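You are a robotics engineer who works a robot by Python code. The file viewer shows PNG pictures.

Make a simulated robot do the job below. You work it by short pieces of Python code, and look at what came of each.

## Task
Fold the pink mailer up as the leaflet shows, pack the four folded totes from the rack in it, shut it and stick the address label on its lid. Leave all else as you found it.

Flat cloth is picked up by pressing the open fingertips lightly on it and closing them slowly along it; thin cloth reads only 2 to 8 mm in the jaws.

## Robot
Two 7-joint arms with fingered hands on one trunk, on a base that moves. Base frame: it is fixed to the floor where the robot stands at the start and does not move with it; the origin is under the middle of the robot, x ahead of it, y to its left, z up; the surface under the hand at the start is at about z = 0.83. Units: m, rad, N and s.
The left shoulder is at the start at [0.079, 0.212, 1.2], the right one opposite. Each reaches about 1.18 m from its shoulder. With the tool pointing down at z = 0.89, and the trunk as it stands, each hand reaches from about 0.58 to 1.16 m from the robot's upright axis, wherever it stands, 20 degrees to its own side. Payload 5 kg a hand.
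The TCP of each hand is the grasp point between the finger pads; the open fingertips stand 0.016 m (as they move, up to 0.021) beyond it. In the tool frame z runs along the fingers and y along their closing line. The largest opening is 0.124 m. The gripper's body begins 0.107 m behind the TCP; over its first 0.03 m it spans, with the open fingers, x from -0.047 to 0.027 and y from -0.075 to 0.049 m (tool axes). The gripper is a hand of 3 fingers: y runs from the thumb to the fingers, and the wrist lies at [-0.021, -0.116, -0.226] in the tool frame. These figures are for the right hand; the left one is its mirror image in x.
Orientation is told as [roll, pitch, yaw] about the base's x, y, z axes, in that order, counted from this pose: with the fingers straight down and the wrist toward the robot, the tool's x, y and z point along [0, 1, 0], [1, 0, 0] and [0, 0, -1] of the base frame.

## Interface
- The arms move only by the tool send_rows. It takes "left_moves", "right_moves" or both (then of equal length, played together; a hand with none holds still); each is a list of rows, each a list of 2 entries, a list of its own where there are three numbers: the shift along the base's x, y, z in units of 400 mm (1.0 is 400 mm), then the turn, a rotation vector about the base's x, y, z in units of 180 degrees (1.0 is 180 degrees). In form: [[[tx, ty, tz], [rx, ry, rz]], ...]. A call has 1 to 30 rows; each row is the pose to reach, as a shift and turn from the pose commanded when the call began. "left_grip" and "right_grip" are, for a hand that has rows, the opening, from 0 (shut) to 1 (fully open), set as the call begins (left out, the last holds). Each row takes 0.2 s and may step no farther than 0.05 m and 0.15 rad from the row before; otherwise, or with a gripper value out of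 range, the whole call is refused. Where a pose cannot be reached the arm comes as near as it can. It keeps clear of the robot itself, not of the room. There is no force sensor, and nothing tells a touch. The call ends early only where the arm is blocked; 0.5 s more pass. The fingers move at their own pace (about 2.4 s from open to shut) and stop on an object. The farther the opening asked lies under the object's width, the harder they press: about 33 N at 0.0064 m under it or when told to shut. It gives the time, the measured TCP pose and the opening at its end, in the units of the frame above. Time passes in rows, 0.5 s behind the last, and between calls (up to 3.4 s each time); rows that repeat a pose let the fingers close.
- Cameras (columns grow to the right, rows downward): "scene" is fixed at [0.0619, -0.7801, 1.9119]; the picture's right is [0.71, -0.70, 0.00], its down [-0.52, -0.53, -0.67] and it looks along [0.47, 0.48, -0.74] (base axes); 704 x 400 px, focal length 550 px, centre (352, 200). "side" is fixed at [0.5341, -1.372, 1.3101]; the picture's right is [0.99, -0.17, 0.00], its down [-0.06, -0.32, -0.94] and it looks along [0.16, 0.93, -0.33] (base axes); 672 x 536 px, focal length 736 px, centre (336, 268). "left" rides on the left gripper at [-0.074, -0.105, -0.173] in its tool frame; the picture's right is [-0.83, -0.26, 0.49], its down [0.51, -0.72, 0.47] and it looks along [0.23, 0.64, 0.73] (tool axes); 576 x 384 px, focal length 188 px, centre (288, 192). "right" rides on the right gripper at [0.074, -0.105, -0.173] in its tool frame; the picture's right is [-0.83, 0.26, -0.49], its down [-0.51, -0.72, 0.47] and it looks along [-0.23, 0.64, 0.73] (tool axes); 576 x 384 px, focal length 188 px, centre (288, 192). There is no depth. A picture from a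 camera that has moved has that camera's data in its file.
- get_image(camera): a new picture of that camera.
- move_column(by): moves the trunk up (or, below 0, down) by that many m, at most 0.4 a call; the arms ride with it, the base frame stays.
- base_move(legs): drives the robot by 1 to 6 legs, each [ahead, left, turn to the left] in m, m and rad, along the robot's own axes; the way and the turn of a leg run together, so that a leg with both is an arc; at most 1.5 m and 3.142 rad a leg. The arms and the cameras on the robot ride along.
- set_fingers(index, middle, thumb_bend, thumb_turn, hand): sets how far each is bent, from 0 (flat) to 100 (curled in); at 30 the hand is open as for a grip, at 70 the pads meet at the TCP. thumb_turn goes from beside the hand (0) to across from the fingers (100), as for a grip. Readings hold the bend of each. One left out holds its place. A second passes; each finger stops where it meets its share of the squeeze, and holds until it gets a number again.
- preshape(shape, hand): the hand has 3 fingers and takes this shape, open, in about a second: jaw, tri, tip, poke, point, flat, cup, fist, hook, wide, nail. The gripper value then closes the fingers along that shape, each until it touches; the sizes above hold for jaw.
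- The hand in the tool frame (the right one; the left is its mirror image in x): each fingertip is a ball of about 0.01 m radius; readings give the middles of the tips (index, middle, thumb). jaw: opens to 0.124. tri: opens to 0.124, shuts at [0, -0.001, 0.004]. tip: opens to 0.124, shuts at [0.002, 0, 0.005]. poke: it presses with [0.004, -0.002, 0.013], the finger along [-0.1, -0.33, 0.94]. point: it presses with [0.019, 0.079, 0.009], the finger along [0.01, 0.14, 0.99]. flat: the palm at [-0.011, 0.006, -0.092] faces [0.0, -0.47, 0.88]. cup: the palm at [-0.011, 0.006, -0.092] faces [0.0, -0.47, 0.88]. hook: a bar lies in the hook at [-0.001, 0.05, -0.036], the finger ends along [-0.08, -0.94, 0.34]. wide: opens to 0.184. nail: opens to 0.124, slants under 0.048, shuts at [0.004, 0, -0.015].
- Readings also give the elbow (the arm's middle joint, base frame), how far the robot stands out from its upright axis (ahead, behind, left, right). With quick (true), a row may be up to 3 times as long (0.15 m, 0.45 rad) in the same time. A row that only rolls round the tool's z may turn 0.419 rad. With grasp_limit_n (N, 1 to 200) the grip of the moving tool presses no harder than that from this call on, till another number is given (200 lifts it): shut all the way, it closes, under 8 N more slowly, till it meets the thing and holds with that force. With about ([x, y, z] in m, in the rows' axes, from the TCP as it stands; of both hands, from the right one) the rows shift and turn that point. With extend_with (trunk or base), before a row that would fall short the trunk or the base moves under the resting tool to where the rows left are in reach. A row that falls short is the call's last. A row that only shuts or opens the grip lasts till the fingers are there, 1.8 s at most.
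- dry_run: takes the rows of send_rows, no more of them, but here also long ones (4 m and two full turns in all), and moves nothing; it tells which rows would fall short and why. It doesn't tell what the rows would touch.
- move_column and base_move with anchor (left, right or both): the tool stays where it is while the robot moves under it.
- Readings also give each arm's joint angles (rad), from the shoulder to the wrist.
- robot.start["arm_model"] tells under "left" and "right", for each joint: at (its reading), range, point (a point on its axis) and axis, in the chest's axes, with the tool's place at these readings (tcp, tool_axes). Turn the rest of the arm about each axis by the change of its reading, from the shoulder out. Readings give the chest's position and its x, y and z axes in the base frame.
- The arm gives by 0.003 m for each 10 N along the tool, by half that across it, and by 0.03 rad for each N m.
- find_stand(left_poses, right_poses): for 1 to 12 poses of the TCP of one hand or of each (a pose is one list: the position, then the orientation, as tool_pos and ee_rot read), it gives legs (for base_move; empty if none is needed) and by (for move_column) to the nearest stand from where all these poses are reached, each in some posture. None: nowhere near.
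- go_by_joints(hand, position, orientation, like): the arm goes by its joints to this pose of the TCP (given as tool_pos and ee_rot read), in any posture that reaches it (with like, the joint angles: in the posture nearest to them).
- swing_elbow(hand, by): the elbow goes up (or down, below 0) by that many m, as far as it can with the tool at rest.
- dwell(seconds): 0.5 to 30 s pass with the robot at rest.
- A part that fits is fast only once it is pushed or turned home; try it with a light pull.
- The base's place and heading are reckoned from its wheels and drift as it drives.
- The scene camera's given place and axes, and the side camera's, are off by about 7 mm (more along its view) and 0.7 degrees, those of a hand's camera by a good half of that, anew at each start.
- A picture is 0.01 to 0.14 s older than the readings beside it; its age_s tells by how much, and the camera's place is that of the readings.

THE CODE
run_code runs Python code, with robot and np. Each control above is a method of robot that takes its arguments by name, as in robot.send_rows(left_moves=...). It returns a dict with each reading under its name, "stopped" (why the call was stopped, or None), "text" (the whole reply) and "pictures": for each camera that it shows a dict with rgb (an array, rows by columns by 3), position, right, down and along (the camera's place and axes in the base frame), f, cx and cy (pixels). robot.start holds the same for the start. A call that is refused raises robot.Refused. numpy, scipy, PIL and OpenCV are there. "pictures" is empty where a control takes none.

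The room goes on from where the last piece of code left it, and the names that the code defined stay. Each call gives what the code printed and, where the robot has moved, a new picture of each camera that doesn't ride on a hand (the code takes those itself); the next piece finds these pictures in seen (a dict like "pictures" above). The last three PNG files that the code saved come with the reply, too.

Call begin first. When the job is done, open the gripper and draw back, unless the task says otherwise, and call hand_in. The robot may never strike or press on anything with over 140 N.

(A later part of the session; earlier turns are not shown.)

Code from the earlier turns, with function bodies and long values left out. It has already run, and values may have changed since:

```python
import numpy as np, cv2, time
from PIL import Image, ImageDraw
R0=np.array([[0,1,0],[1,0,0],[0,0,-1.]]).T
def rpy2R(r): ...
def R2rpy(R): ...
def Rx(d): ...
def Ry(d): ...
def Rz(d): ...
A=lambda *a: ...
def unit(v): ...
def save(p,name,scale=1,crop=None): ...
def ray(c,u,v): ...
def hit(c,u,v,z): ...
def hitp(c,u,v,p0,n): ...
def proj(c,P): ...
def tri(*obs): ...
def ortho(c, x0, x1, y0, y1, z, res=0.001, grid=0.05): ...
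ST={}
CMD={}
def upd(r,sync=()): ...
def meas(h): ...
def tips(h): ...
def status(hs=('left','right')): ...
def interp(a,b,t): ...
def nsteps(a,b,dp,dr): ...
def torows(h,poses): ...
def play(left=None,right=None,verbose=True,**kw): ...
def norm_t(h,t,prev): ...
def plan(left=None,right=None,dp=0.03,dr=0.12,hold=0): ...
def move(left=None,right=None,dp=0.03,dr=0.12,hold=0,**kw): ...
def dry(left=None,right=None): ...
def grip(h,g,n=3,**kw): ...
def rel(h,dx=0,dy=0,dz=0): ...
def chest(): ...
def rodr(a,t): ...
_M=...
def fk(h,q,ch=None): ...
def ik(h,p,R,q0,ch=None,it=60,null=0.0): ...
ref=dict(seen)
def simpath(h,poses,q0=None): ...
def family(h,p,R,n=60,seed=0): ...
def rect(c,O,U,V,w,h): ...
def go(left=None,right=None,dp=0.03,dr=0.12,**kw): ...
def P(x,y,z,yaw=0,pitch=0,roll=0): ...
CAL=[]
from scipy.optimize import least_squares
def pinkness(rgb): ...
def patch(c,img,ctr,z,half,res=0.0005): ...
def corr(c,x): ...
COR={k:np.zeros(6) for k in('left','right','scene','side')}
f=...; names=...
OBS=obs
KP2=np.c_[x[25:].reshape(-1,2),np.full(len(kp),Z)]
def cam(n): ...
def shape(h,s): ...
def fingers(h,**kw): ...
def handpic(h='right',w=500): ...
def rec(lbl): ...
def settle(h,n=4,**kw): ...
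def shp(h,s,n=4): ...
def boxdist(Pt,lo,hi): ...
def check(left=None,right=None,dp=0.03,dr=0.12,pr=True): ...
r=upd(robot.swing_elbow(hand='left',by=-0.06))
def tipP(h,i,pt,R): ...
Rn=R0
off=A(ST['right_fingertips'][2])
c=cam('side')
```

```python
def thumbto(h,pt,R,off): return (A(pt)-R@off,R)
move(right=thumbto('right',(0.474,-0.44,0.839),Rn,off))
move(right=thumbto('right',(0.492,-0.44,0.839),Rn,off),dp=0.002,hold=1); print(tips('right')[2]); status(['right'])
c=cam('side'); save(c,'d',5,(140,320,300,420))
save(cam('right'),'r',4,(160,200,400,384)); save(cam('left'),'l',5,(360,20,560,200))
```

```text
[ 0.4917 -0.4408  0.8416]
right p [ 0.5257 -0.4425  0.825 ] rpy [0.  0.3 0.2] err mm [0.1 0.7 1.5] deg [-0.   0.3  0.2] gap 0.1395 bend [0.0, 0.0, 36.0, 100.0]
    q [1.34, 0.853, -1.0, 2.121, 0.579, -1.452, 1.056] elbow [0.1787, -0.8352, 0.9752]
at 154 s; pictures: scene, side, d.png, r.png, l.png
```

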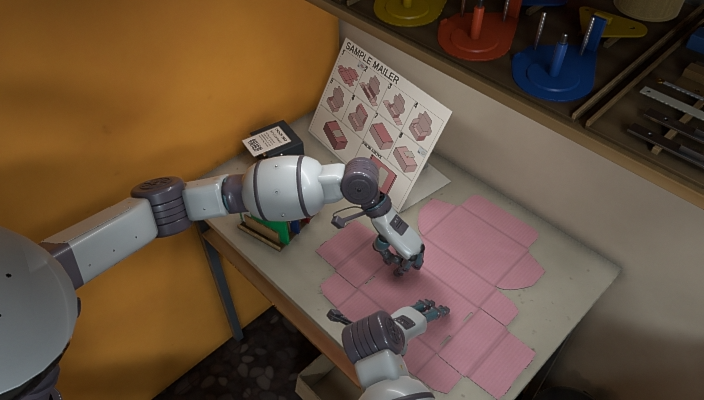

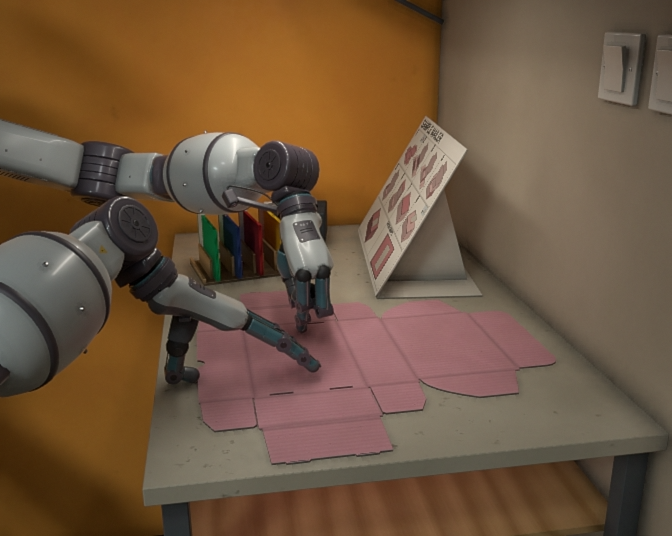

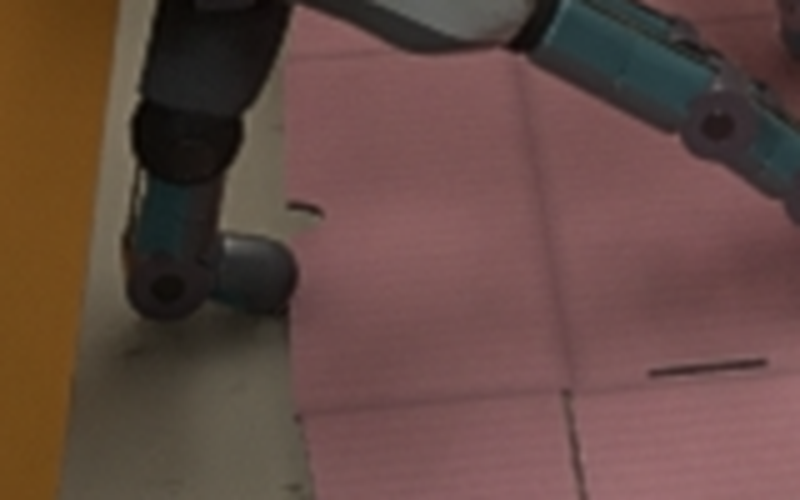

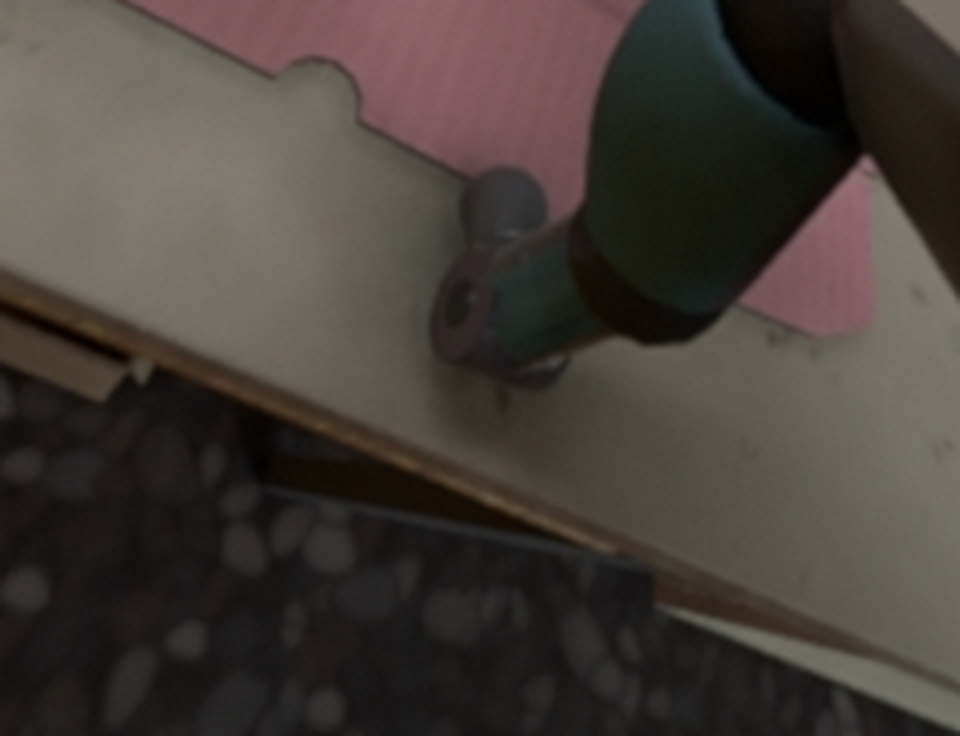

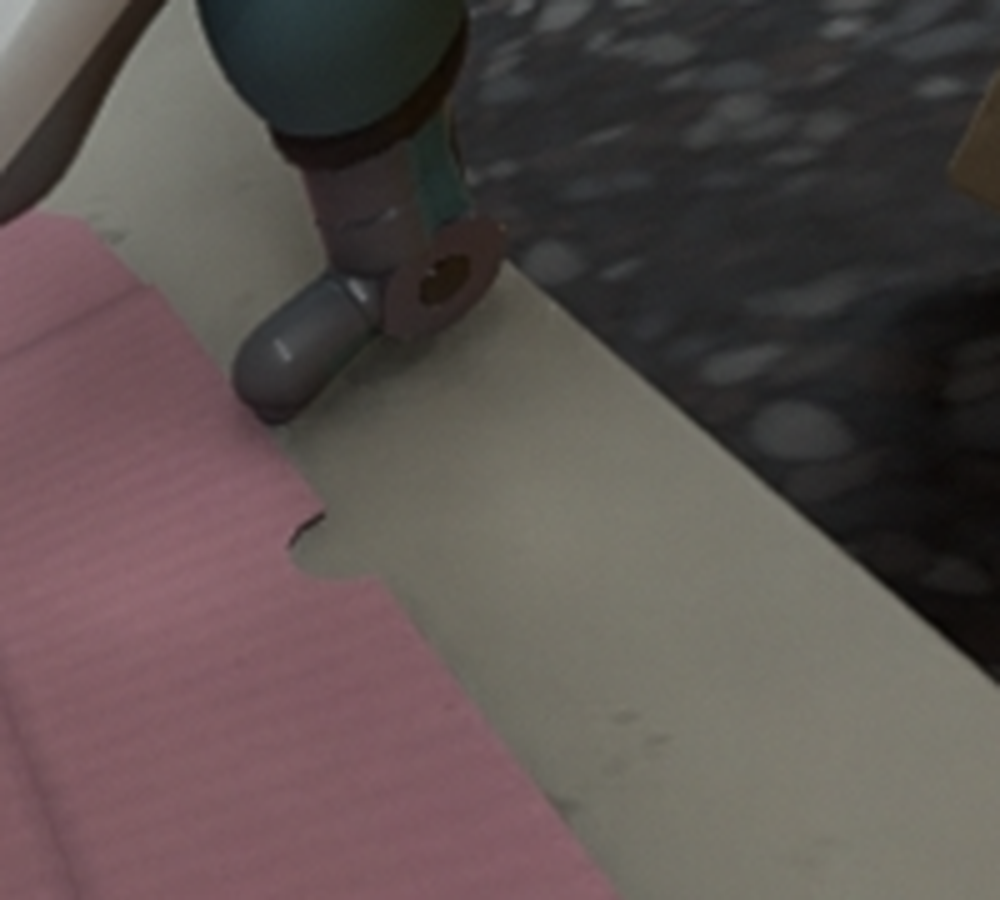

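```python
move(right=[thumbto('right',(0.493,-0.44,0.843),Rn,off),thumbto('right',(0.494,-0.44,0.850),Rn,off)],dp=0.0015,hold=1); print(tips('right')[2]); status(['right'])
c=cam('side'); save(c,'d',5,(140,320,300,420))
save(cam('left'),'l',5,(360,20,560,200))
```

```text
[ 0.495  -0.4399  0.8502]
right p [ 0.5282 -0.4432  0.834 ] rpy [-0.1 -0.2  0. ] err mm [ 0.6  0.  -0.5] deg [-0.1 -0.2 -0. ] gap 0.1375 bend [0.0, 0.0, 36.0, 100.0]
    q [1.351, 0.852, -0.991, 2.124, 0.59, -1.463, 1.051] elbow [0.1801, -0.8311, 0.9808]
at 157 s; pictures: scene, side, d.png, l.png
```

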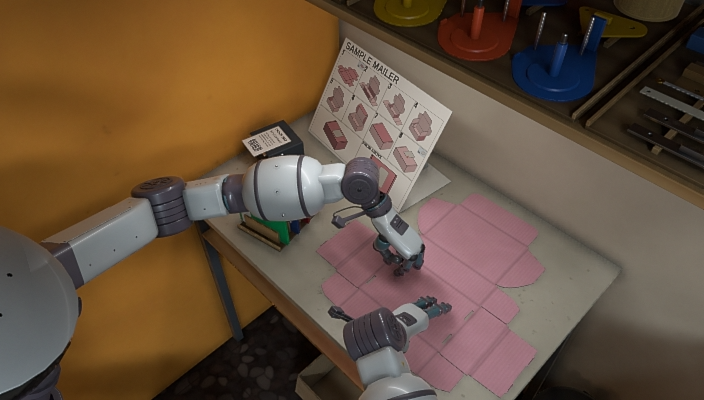

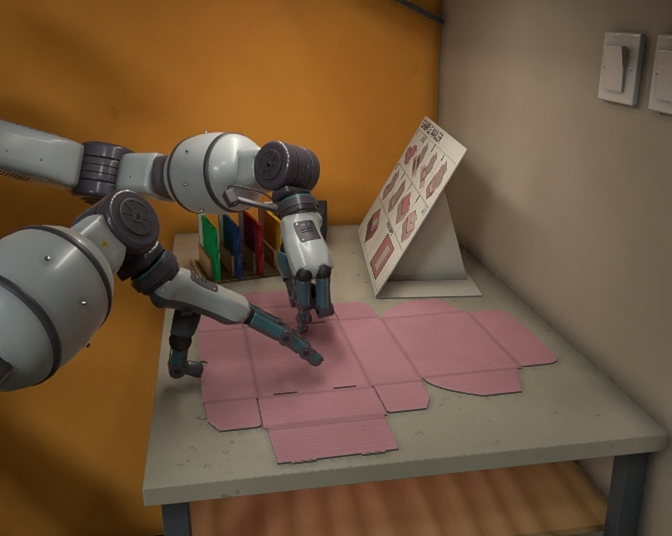

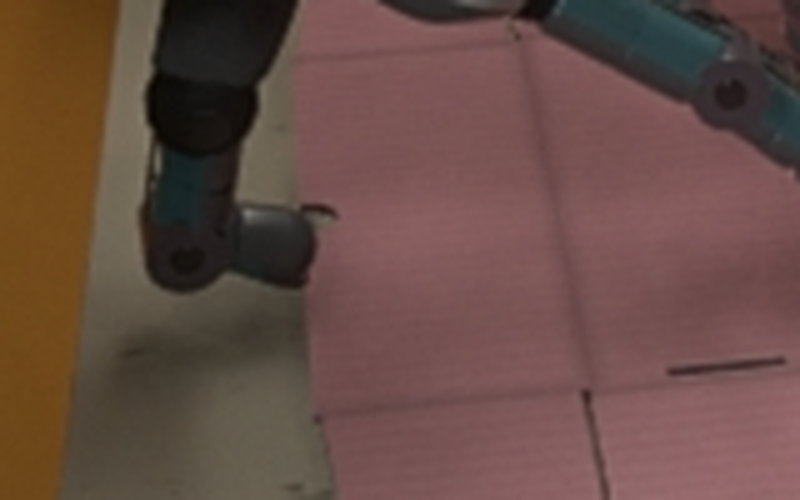

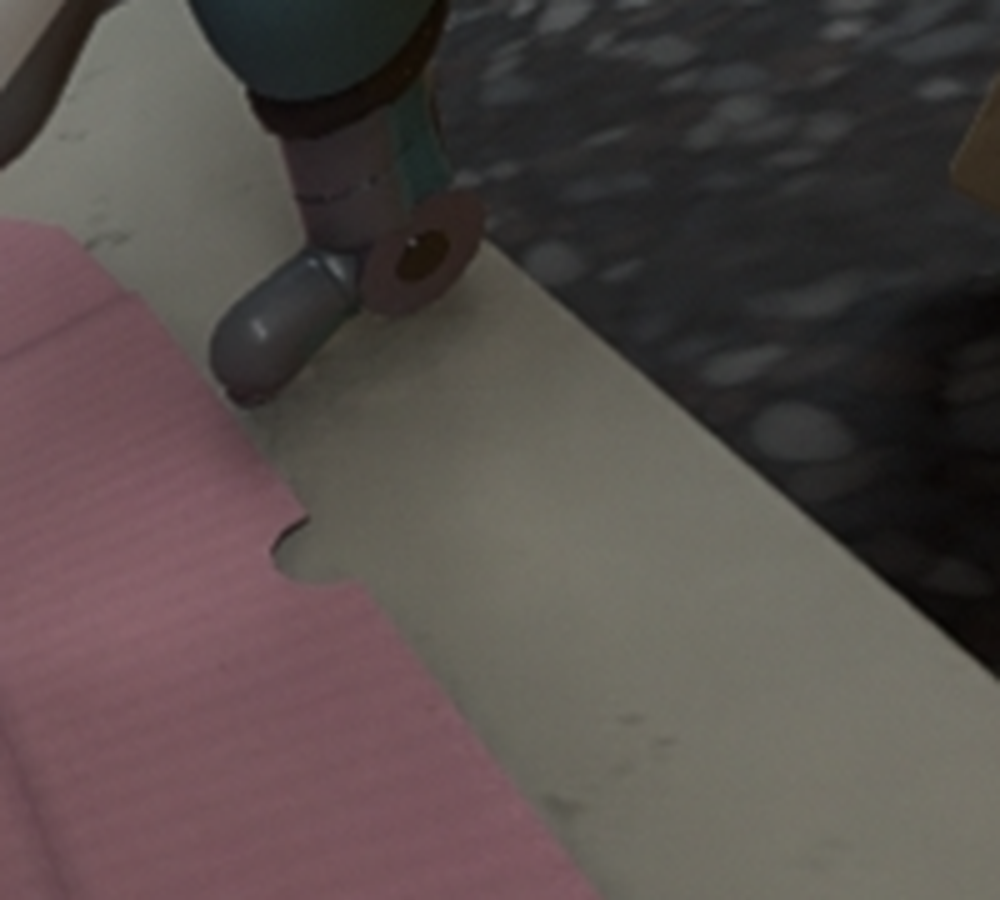

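```python
obs=OBS
def f2(x): return np.r_[f(x),(x[24]-0.832)/0.0001]
x0=np.r_[np.concatenate([COR[k] for k in names]),0.832,KP2[:,:2].ravel()]
s=least_squares(f2,x0,loss='soft_l1',x_scale=0.001); x=s.x
for k,nme in enumerate(names): COR[nme]=x[6*k:6*k+6]
print(COR,x[24],np.sqrt(np.mean(s.fun[:2*len(obs)]**2))*.5)
lib5=r'''
PAN={}
def addp(n,par,h0,ax,poly): PAN[n]=(par,A(*h0,0)/1000,A(*ax,0),np.c_[np.array(poly,float),np.zeros(len(poly))]/1000)
addp('base',None,(0,0),(1,0),[(-76.5,-119),(-76.5,119),(76.5,119),(76.5,-119)])
addp('front','base',(-76.5,0),(0,1),[(-76.5,-115),(-76.5,115),(-149.5,115),(-149.5,10),(-139,0),(-149.5,-10),(-149.5,-115)])
addp('back','base',(76.5,0),(0,-1),[(76.5,-115),(76.5,115),(150,115),(150,-115)])
addp('lid','back',(150,0),(0,-1),[(150,-107),(150,107),(299,107),(299,-107)])
addp('tuck','lid',(299,0),(0,-1),[(299,-102.5),(299,102.5),(350,102.5),(362,98),(366.5,86),(366.5,-86),(362,-98),(350,-102.5)])
for s_,k_ in((1,'L'),(-1,'R')):
    m_=lambda p:[(a,b*s_) for a,b in p]
    addp('earF'+k_,'front',(0,115*s_),(s_,0),m_([(-79.5,115),(-79.5,183),(-84,188),(-132,188),(-144,164),(-147,115)]))
    addp('earB'+k_,'back',(0,115*s_),(s_,0),m_([(79.5,115),(79.5,183),(84,188),(132,188),(144,164),(147,115)]))
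    addp('side'+k_,'base',(0,119*s_),(s_,0),m_([(-78,119),(-78,192),(78,192),(78,119)]))
    addp('strip'+k_,'side'+k_,(0,192*s_),(s_,0),m_([(-74,192),(-74,200),(74,200),(74,192)]))
    addp('inner'+k_,'strip'+k_,(0,200*s_),(s_,0),m_([(-73.5,200),(-70,270),(70,270),(73.5,200)]))
    addp('dust'+k_,'lid',(0,107*s_),(s_,0),m_([(151,107),(156,127),(180,151),(215,173),(270,173),(293,109)]))
BX=dict(x=0.6445,y=-0.388,z=0.832,yaw=0.,pitch=0.,roll=0.); BX.update({n:0. for n in PAN if n!='base'})
def pT(n,B):
    par,h0,ax,_=PAN[n]
    if par is None: return Rz(B['yaw'])@Ry(B['pitch'])@Rx(B['roll']),A(B['x'],B['y'],B['z'])
    R,t=pT(par,B); Q=rodr(ax,np.radians(B[n])); return R@Q,R@(h0-Q@h0)+t
def pW(n,X,Y,Z=0,B=None,**kw):
    B=dict(B or BX,**kw); R,t=pT(n,B); return R@(A(X,Y,Z)/1000)+t
def polyW(n,B):
    R,t=pT(n,B); return PAN[n][3]@R.T+t
def overlay(c,B=None,scale=2,crop=None,only=None,pts=None):
    B=B or BX; crop=crop or (0,0,c['rgb'].shape[1],c['rgb'].shape[0])
    im=Image.fromarray(c['rgb']).crop(crop); im=np.array(im.resize((int(im.width*scale),int(im.height*scale)),Image.LANCZOS)); ov=im.copy()
    for n in (only if only is not None else PAN):
        W=polyW(n,B)
        if ((W-c['position'])@c['along']).min()<0.02: continue
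        uv=(proj(c,W)-A(crop[:2]))*scale-0.5
        cv2.polylines(ov,[(uv*16).astype(np.int32)],True,(0,255,255),1,cv2.LINE_AA,4)
    if pts is not None:
        for p in pts:
            uv=(proj(c,p)-A(crop[:2]))*scale-0.5; cv2.circle(ov,(int(uv[0]),int(uv[1])),3,(255,255,0),-1)
    return cv2.addWeighted(im,0.45,ov,0.55,0)
def fitpts(obs,free,B=None,pr=True):
    # obs: (cam, panel, X, Y, u, v)
    B=dict(B or BX); sc_=np.array([0.001 if k in 'xyz' else 1. for k in free])
    def g(x):
        b=dict(B,**dict(zip(free,x*sc_))); return np.r_[np.concatenate([proj(c,pW(n,X,Y,0,b))-A(u,v) for c,n,X,Y,u,v in obs]),(x-x0)*0.003]
    x0=np.array([B[k] for k in free])/sc_; s=least_squares(g,x0,loss='soft_l1')
    B.update(zip(free,s.x*sc_))
    if pr: print({k:round(float(B[k]),4) for k in free},'res',s.fun[:2*len(obs)].round(1))
    return B
def masks(c):
    pk=pinkness(c['rgb']); return np.clip((pk-0.035)/0.05,0,1)
def render(c,B,ss=2):
    H,W=c['rgb'].shape[:2]; im=np.zeros((H*ss,W*ss),np.uint8)
    for n in PAN:
        Wd=polyW(n,B)
        if ((Wd-c['position'])@c['along']).min()<0.02: continue
        cv2.fillPoly(im,[((proj(c,Wd)*ss-0.5)*16).astype(np.int32)],255,cv2.LINE_8,4)
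    return im
def fitedge(cams,free,B=None,rng=(8,4,2),pr=True):
    # silhouette fit: pink against not pink, along the model's outer edges
    B=dict(B or BX); sc_=np.array([0.001 if k in 'xyz' else 1. for k in free]); M=[pinkness(c['rgb']) for c in cams]
    x0=np.array([B[k] for k in free])/sc_
    for rg in rng:
        con=[]
        for c,m in zip(cams,M):
            S=render(c,B); H,W=m.shape
            for n in PAN:
                pl=PAN[n][3]; Wd=polyW(n,B)
                if ((Wd-c['position'])@c['along']).min()<0.02: continue
                for i in range(len(pl)):
                    j=(i+1)%len(pl); Ln=np.linalg.norm(pl[j]-pl[i]); k=int(Ln/0.008)
                    if k<2: continue
                    t=((np.arange(k)+.5)/k)[:,None]; Lp=pl[i]*(1-t)+pl[j]*t; uv=proj(c,Wd[i]*(1-t)+Wd[j]*t)
                    d=unit(uv[-1]-uv[0]); nr=A(d[1],-d[0])
                    for lp,p in zip(Lp,uv):
                        if not(rg+3<p[0]<W-rg-3 and rg+3<p[1]<H-rg-3): continue
                        a=S[int((p[1]+2*nr[1])*2),int((p[0]+2*nr[0])*2)]; b=S[int((p[1]-2*nr[1])*2),int((p[0]-2*nr[0])*2)]
                        if a==b: continue
                        no=nr if b else -nr; ss=np.arange(-rg-1.5,rg+1.51,0.25); q=(p[None]+ss[:,None]*no-0.5).astype(np.float32)
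                        pr_=cv2.remap(m,q[None,:,0],q[None,:,1],cv2.INTER_LINEAR)[0]; gd=pr_[:-12]-pr_[12:]; k_=gd.argmax()
                        if gd[k_]<0.04 or k_ in(0,len(gd)-1): continue
                        g1=pr_[k_:k_+12]-pr_[k_+1:k_+13]; s0=(g1*(ss[k_:k_+12]+.125)).sum()/g1.sum()
                        con.append((c,n,lp,no,p+s0*no))
        grp={}
        for c,n,lp,no,p in con: grp.setdefault((id(c),n),[c,n,[],[],[]]); g_=grp[(id(c),n)]; g_[2].append(lp); g_[3].append(no); g_[4].append(p)
        G=[(c,n,np.array(a),np.array(b),np.array(d)) for c,n,a,b,d in grp.values()]
        def g(x):
            b=dict(B,**dict(zip(free,x*sc_))); r=[]
            for c,n,lp,no,p in G:
                R,t=pT(n,b); r.append(((proj(c,lp@R.T+t)-p)*no).sum(1))
            return np.r_[np.concatenate(r),(x-x0)*0.02]
        s=least_squares(g,np.array([B[k] for k in free])/sc_,loss='cauchy',f_scale=max(0.7,rg/4)); B.update(zip(free,s.x*sc_))
    if pr: print({k:round(float(B[k]),4) for k in free},'n',len(con),'med',np.median(np.abs(s.fun)).round(2))
    return B
def look(names=('scene','side','left','right')):
    global C
    C={n:cam(n) for n in names}; return C
'''
open('lib5.py','w').write(lib5); exec(lib5)
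B0=fitedge([corr(ref[k],COR[k]) for k in('scene','side')],['x','y','yaw'])
B0=fitedge([corr(c,COR[h]) for h,c,m in CAL],['x','y','yaw'])
look(); BX=fitedge([C['scene'],C['side']],['x','y','yaw'],rng=(14,8,4,2))
save(overlay(C['side'],scale=3,crop=(140,250,600,500)),'d'); save(overlay(C['left']),'l')
```

```text
{'left': array([-0.0029,  0.    ,  0.0031, -0.0001, -0.0013, -0.0013]), 'right': array([ 0.0042, -0.0002, -0.0016, -0.0101, -0.0037, -0.0083]), 'scene': array([ 0.0006, -0.0108, -0.0023,  0.0079, -0.0045,  0.0098]), 'side': array([-0.0026, -0.0014,  0.0023, -0.001 ,  0.001 ,  0.0055])} 0.8319878845900116 0.7493756638743425
{'x': 0.6447, 'y': -0.3882, 'yaw': -0.2809} n 456 med 0.25
{'x': 0.6444, 'y': -0.3883, 'yaw': -0.2583} n 1522 med 0.43
{'x': 0.6514, 'y': -0.3875, 'yaw': 1.4957} n 416 med 0.25
at 157 s; pictures: d.png, l.png
```

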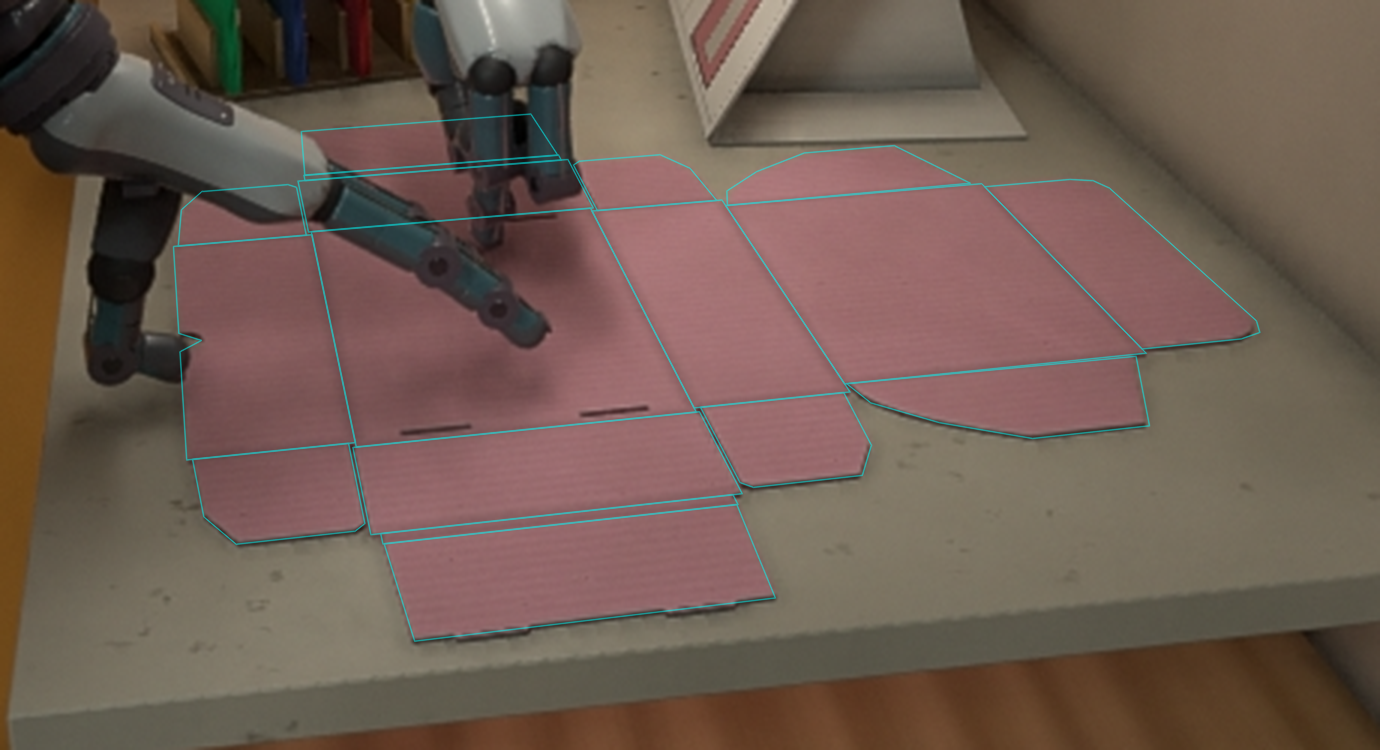

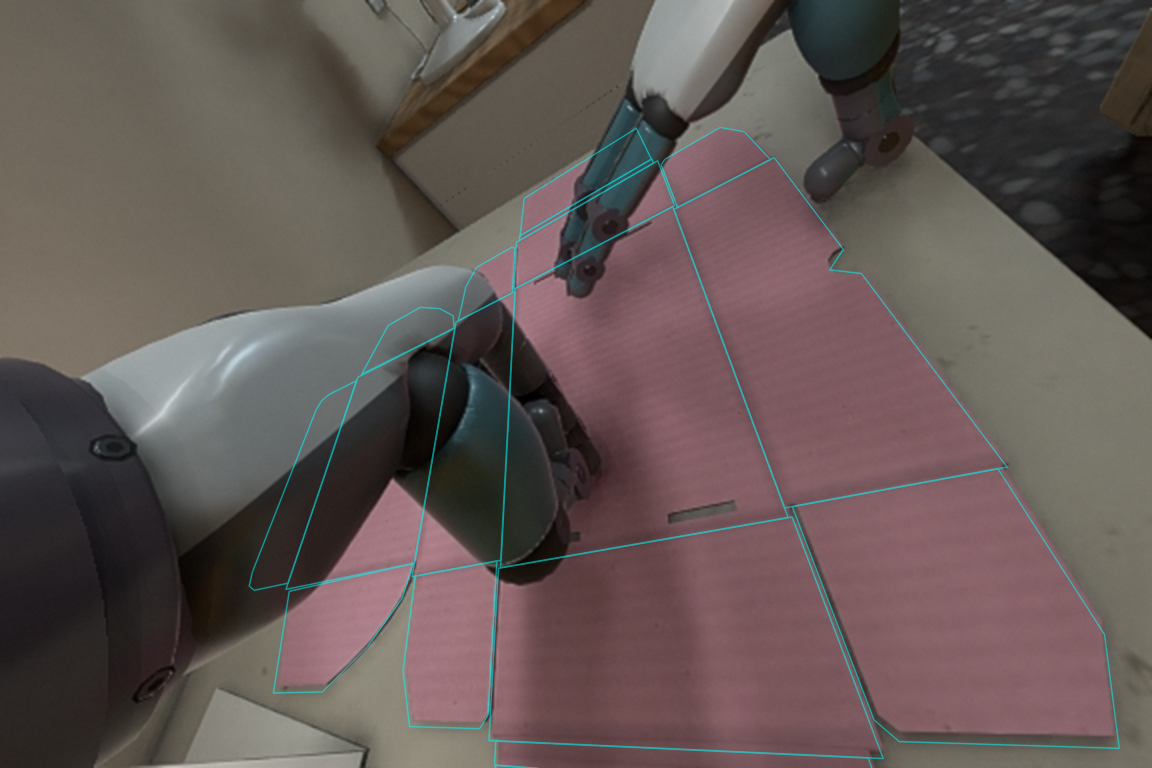

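```python
def ori(yaw=0,pitch=0,roll=0): return Rz(yaw)@Ry(pitch)@Rx(roll)@R0
POKE={'left':A(-0.0044,0.0005,0.0044),'right':A(0.004,0.0005,0.0044)}
def pk(h,pt,R): return (A(pt)-R@POKE[h],R)
go(right=[rel('right',-0.01,0,0.02),P(0.52,-0.52,0.96,10,-10)])
shp('right','poke'); print(ST['right_fingertips'])
RL=ori(-45,-25); RR=ori(45,-25)
pl=pW('base',20,85); pr=pW('base',20,-85)
go(left=[rel('left',0,0,0.03),pk('left',pl+A(0,0,0.03),RL)],right=[rel('right'),pk('right',pr+A(0,0,0.03),RR)])
for dz in (0.016,0.013,0.011,0.009,0.0075):
    move(left=pk('left',pl+A(0,0,dz),RL),right=pk('right',pr+A(0,0,dz),RR),dp=0.005,hold=1); print(dz,tips('left')[0],tips('right')[0],ST['left_fingertips'][0],ST['right_fingertips'][0])
status()
```

```text
[[0.0043, 0.0024, 0.0042], [-0.0127, -0.0047, -0.057], [0.008, -0.0042, -0.0508]]
left maxerr 0.0000 qend [ 1.38  0.6  -0.94  1.73  0.88 -0.73  0.14] margin [1.29 0.84 1.48 0.78 1.42 0.8  2.49] 
   elbow min [0.24 0.1  0.94] max [0.34 0.18 1.02] wrist end [ 0.54 -0.14  1.02] rack -0.018 table 0.073 shelf 0.225
right maxerr 0.0002 qend [ 1.42  0.94 -1.    1.69  1.48 -0.55 -0.32] margin [1.54 1.34 1.57 0.26 1.39 0.76 2.14] 
   elbow min [ 0.11 -0.91  1.02] max [ 0.17 -0.86  1.06] wrist end [ 0.55 -0.63  1.02] rack 0.469 table 0.106 shelf 0.265
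Traceback (most recent call last):
  File "code27", line 9, in <module>
    go(left=[rel('left',0,0,0.03),pk('left',pl+A(0,0,0.03),RL)],right=[rel('right'),pk('right',pr+A(0,0,0.03),RR)])
    ~~^^^^^^^^^^^^^^^^^^^^^^^^^^^^^^^^^^^^^^^^^^^^^^^^^^^^^^^^^^^^^^^^^^^^^^^^^^^^^^^^^^^^^^^^^^^^^^^^^^^^^^^^^^^^^
  File "code16", line 4, in go
    check(left,right); raise RuntimeError('check failed')
                       ^^^^^^^^^^^^^^^^^^^^^^^^^^^^^^^^^^
RuntimeError: check failed
at 162 s; pictures: scene, side
```

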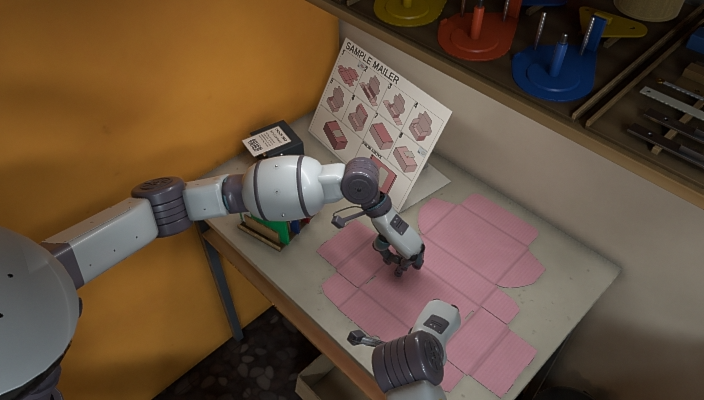

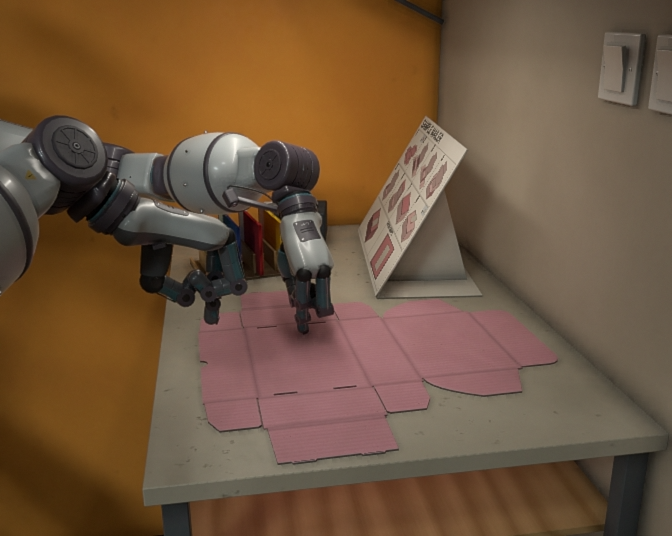

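```python
go(left=rel('left',0,0,0.07))
shp('left','point'); shp('right','point'); upd(robot.dwell(seconds=1)); print(ST['left_fingertips'],ST['right_fingertips'])
OFF={h:A(ST[h+'_fingertips'][0]) for h in('left','right')}
def pt(h,p,R): return (A(p)-R@OFF[h],R)
RL=ori(-40,0); RR=ori(40,0)
pl=pW('base',30,70); pr=pW('base',30,-70)
go(left=[pt('left',pl+A(0,0,0.06),RL),pt('left',pl+A(0,0,0.025),RL)],right=[pt('right',pr+A(0,0,0.06),RR),pt('right',pr+A(0,0,0.025),RR)])
for dz in (0.014,0.011,0.009,0.007):
    move(left=pt('left',pl+A(0,0,dz),RL),right=pt('right',pr+A(0,0,dz),RR),dp=0.005,hold=1); print(dz,tips('left')[0],tips('right')[0],ST['left_fingertips'][0],ST['right_fingertips'][0])
status()
```

```text
[[-0.0188, 0.0778, 0.0002], [0.0138, -0.0091, -0.0703], [-0.0225, 0.0384, -0.0335]] [[0.0191, 0.079, 0.0], [-0.0133, -0.0086, -0.0686], [0.0228, 0.0369, -0.0326]]
left maxerr 0.0000 qend [ 1.59  0.62 -1.11  1.73  1.   -1.14  0.3 ] margin [1.27 0.88 1.45 0.77 1.47 0.79 2.65] 
   elbow min [0.29 0.12 1.01] max [0.33 0.18 1.04] wrist end [ 0.56 -0.16  1.08] rack 0.034 table 0.130 shelf 0.189
right maxerr 0.0000 qend [ 1.49  0.91 -0.97  1.7   1.26 -1.07 -0.05] margin [1.43 1.31 1.6  0.33 1.58 0.82 2.28] 
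   elbow min [ 0.12 -0.91  1.03] max [ 0.2  -0.85  1.06] wrist end [ 0.56 -0.61  1.08] rack 0.473 table 0.152 shelf 0.214
Traceback (most recent call last):
  File "code28", line 8, in <module>
    go(left=[pt('left',pl+A(0,0,0.06),RL),pt('left',pl+A(0,0,0.025),RL)],right=[pt('right',pr+A(0,0,0.06),RR),pt('right',pr+A(0,0,0.025),RR)])
    ~~^^^^^^^^^^^^^^^^^^^^^^^^^^^^^^^^^^^^^^^^^^^^^^^^^^^^^^^^^^^^^^^^^^^^^^^^^^^^^^^^^^^^^^^^^^^^^^^^^^^^^^^^^^^^^^^^^^^^^^^^^^^^^^^^^^^^^^^^
  File "code16", line 4, in go
    check(left,right); raise RuntimeError('check failed')
                       ^^^^^^^^^^^^^^^^^^^^^^^^^^^^^^^^^^
RuntimeError: check failed
at 171 s; pictures: scene, side
```

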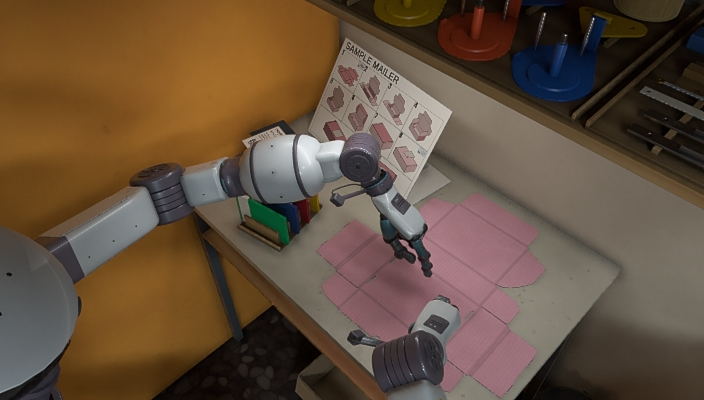

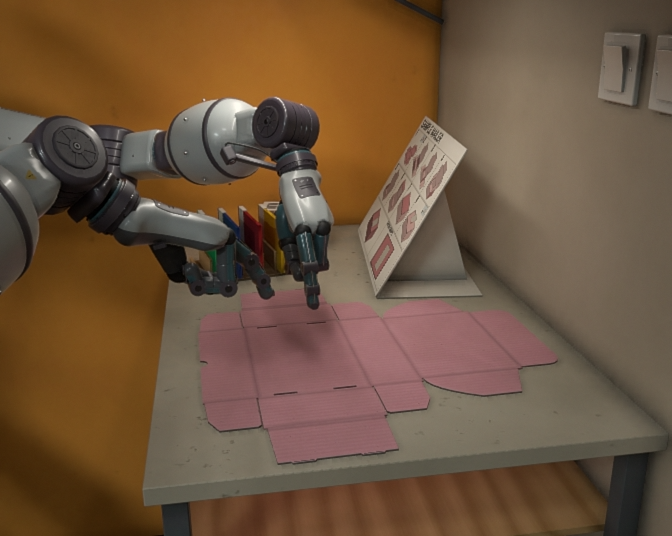

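```python
RL=ori(-25,0); RR=ori(35,0)
pl=pW('base',40,40); pr=pW('base',40,-90)
go(left=[pt('left',pl+A(0,0,0.06),RL),pt('left',pl+A(0,0,0.025),RL)],right=[pt('right',pr+A(0,0,0.06),RR),pt('right',pr+A(0,0,0.025),RR)])
for dz in (0.014,0.011,0.009,0.007):
    move(left=pt('left',pl+A(0,0,dz),RL),right=pt('right',pr+A(0,0,dz),RR),dp=0.005,hold=1); print(dz,tips('left')[0],tips('right')[0],ST['left_fingertips'][0],ST['right_fingertips'][0])
status()
```

```text
0.014 [ 0.6914 -0.3458  0.8445] [ 0.6944 -0.4762  0.8459] [-0.0188, 0.0778, 0.0002] [0.0191, 0.079, 0.0]
0.011 [ 0.6906 -0.3467  0.8424] [ 0.6957 -0.4765  0.8423] [-0.0188, 0.0778, 0.0002] [0.0191, 0.079, 0.0]
0.009 [ 0.6904 -0.3479  0.8424] [ 0.6945 -0.4785  0.8414] [-0.0188, 0.0778, 0.0002] [0.0191, 0.079, 0.0]
0.007 [ 0.6915 -0.3465  0.8403] [ 0.6943 -0.4771  0.8409] [-0.0188, 0.0778, 0.0002] [0.0191, 0.079, 0.0]
left p [ 0.629  -0.2965  0.8404] rpy [  0.   -0.1 -25.1] err mm [1.3 0.  1.2] deg [-0.  -0.1 -0.1] gap 0.0 bend [28.0, 100.0, 100.0, 86.0]
    q [1.58, 0.529, -1.154, 1.752, 0.754, -1.251, 0.679] elbow [0.3018, 0.1433, 0.991]
right p [ 0.6404 -0.538   0.8401] rpy [ 0.  -0.6 34.9] err mm [ 0.5 -0.7  1.1] deg [ 0.3 -0.5 -0.1] gap 0.1192 bend [28.0, 100.0, 99.0, 86.0]
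    q [1.464, 0.923, -0.962, 1.696, 1.197, -1.031, 0.026] elbow [0.1825, -0.857, 1.0254]
at 176 s; pictures: scene, side
```

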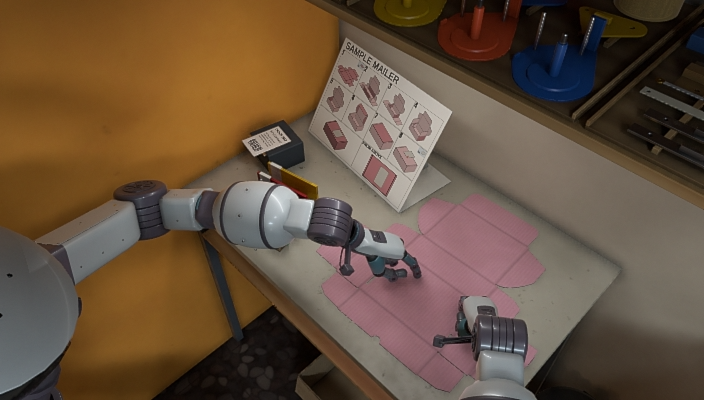

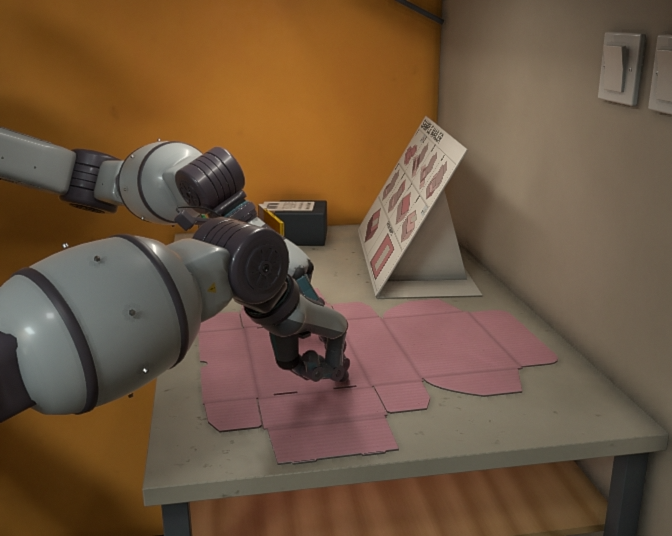

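```python
Bt=dict(BX,x=0.562,y=-0.46,yaw=0)
pl2=pW('base',40,40,B=Bt); pr2=pW('base',40,-90,B=Bt)
move(left=pt('left',pl+A(0,0,0.0065),RL),right=pt('right',pr+A(0,0,0.0065),RR))
go(left=pt('left',pl2+A(0,0,0.0065),RL),right=pt('right',pr2+A(0,0,0.0065),RR),dp=0.006,hold=1)
status(); look(); BX=fitedge([C['scene'],C['side']],['x','y','yaw'],B=Bt,rng=(14,8,4,2))
save(overlay(C['side']),'d')
```

```text
left p [ 0.5399 -0.3711  0.8406] rpy [ -0.1  -0.3 -24.8] err mm [ 0.5 -1.   1.9] deg [-0.2 -0.2  0.2] gap 0.1189 bend [29.0, 100.0, 100.0, 86.0]
    q [1.545, 0.454, -1.21, 1.922, 0.63, -1.395, 0.874] elbow [0.3064, 0.1092, 0.9735]
right p [ 0.5487 -0.6109  0.84  ] rpy [-0.1 -0.9 34.9] err mm [0.5 0.1 1.5] deg [ 0.5 -0.8 -0.1] gap 0.119 bend [28.0, 100.0, 99.0, 86.0]
    q [1.321, 1.175, -0.904, 1.892, 1.285, -0.929, 0.007] elbow [0.0872, -0.9229, 1.0652]
{'x': 0.547, 'y': -0.4387, 'yaw': -1.4736} n 27 med 0.31
at 181 s; pictures: scene, side, d.png
```

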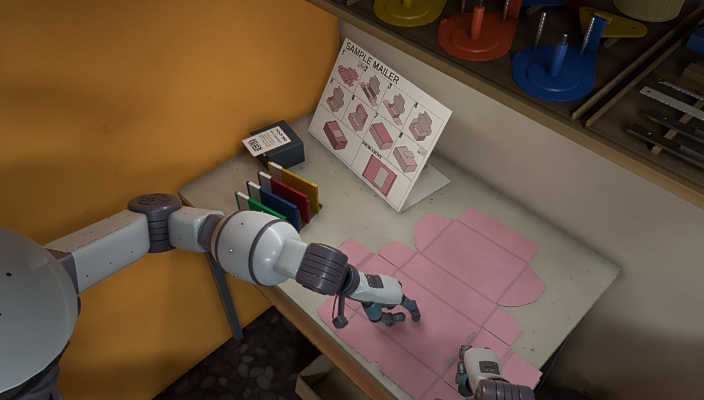

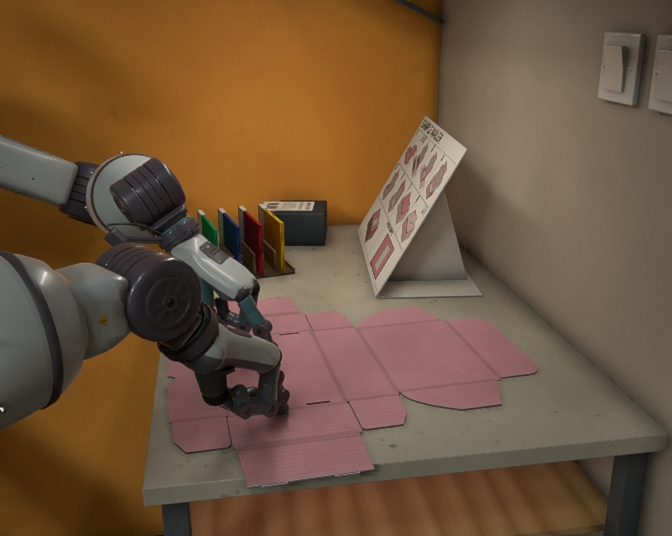

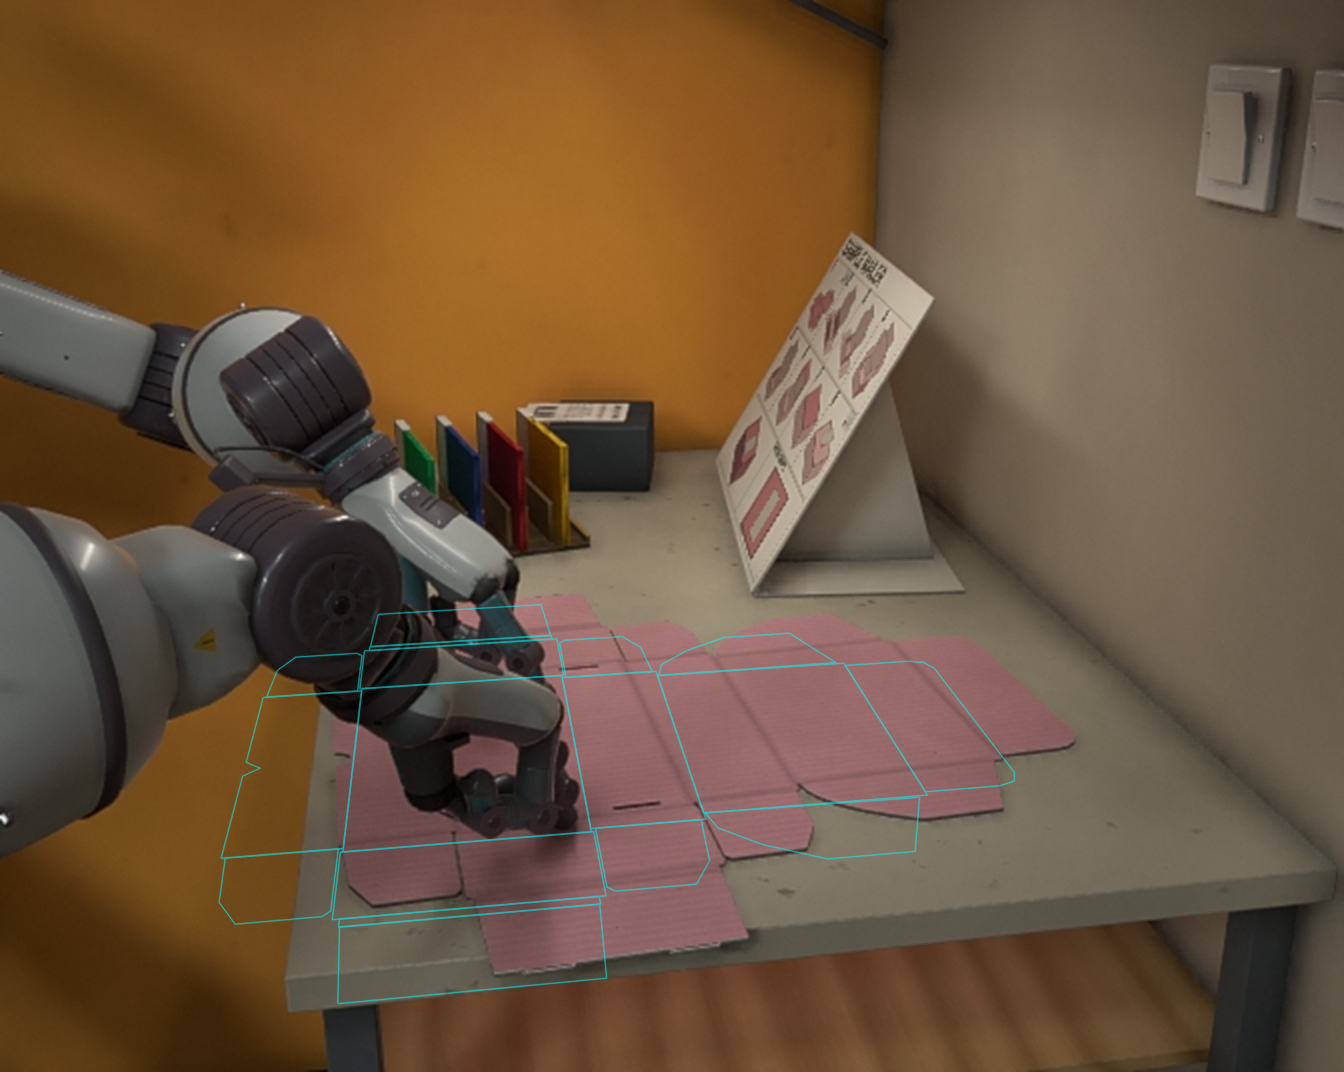

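```python
def coarse(cams,B,R=0.07,yaws=(-6,-3,0,3,6)):
    Ms=[cv2.resize(np.clip((pinkness(c['rgb'])-0.04)/0.04,0,1),None,fx=1,fy=1) for c in cams]; best=(-1,None)
    pts=[]
    for n in PAN:
        Wd=polyW(n,dict(B,x=0,y=0,yaw=0)); c_=Wd.mean(0)
        for i in range(len(Wd)):
            for t in(0.,.33,.66):
                e=Wd[i]*(1-t)+Wd[(i+1)%len(Wd)]*t
                for k in(0.3,0.6,0.93): pts.append(c_+(e-c_)*k)
    pts=np.array(pts)
    for yw in yaws:
        q=pts@Rz(B['yaw']+yw).T
        for dx in np.arange(-R,R+.001,0.005):
            for dy in np.arange(-R,R+.001,0.005):
                W=q+A(B['x']+dx,B['y']+dy,0); s=0
                for c,m in zip(cams,Ms):
                    uv=proj(c,W).astype(int); ok=(uv[:,0]>=0)&(uv[:,0]<m.shape[1])&(uv[:,1]>=0)&(uv[:,1]<m.shape[0]); s+=m[uv[ok,1],uv[ok,0]].sum()
                if s>best[0]: best=(s,dict(B,x=B['x']+dx,y=B['y']+dy,yaw=B['yaw']+yw))
    return best[1]
def track(B=None,cams=('scene','side'),free=('x','y','yaw'),R=0.06):
    global BX
    cs=[C[k] for k in cams]; BX=fitedge(cs,list(free),B=coarse(cs,B or BX,R),rng=(8,4,2)); return BX
track(Bt)
save(overlay(C['side']),'d')
dx=0.565-BX['x']; dy=-0.46-BX['y']; print(dx,dy)
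go(left=rel('left',0,0,0.015),right=rel('right',0,0,0.015))
pl=pW('base',50,40); pr=pW('base',50,-90)
go(left=pt('left',pl+A(0,0,0.02),RL),right=pt('right',pr+A(0,0,0.02),RR))
move(left=pt('left',pl+A(0,0,0.004),RL),right=pt('right',pr+A(0,0,0.004),RR),dp=0.004,hold=1); status()
go(left=rel('left',dx,dy),right=rel('right',dx,dy),dp=0.01,hold=1); status()
look(); track()
```

```text
{'x': 0.6068, 'y': -0.424, 'yaw': 3.2215} n 387 med 0.25
-0.0417774999962347 -0.03600334846409048
left p [ 0.5913 -0.3323  0.8392] rpy [ -0.1  -0.5 -24.9] err mm [-0.6 -1.   3. ] deg [-0.3 -0.4  0.1] gap 0.0003 bend [28.0, 100.0, 100.0, 86.0]
    q [1.557, 0.496, -1.175, 1.824, 0.691, -1.302, 0.764] elbow [0.2994, 0.1302, 0.9844]
right p [ 0.6068 -0.5717  0.8388] rpy [ 0.1 -0.9 35. ] err mm [-1.2  0.3  2.8] deg [ 0.6 -0.7  0. ] gap 0.119 bend [28.0, 100.0, 99.0, 86.0]
    q [1.403, 1.018, -0.932, 1.763, 1.234, -0.995, 0.005] elbow [0.1452, -0.8868, 1.0385]
left p [ 0.5508 -0.3676  0.8386] rpy [ -0.1  -0.9 -24.7] err mm [ 0.7 -0.3  2.4] deg [-0.5 -0.7  0.3] gap 0.0003 bend [28.0, 100.0, 100.0, 86.0]
    q [1.543, 0.456, -1.203, 1.901, 0.627, -1.37, 0.86] elbow [0.3054, 0.1086, 0.9731]
right p [ 0.5676 -0.6068  0.8398] rpy [ 0.  -1.  35.1] err mm [1.4 1.2 3.8] deg [ 0.6 -0.8  0.1] gap 0.0 bend [28.0, 100.0, 99.0, 86.0]
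    q [1.337, 1.136, -0.902, 1.847, 1.285, -0.942, -0.016] elbow [0.0976, -0.9126, 1.0573]
{'x': 0.5818, 'y': -0.4441, 'yaw': 2.8369} n 303 med 0.25
at 187 s; pictures: scene, side, d.png
```

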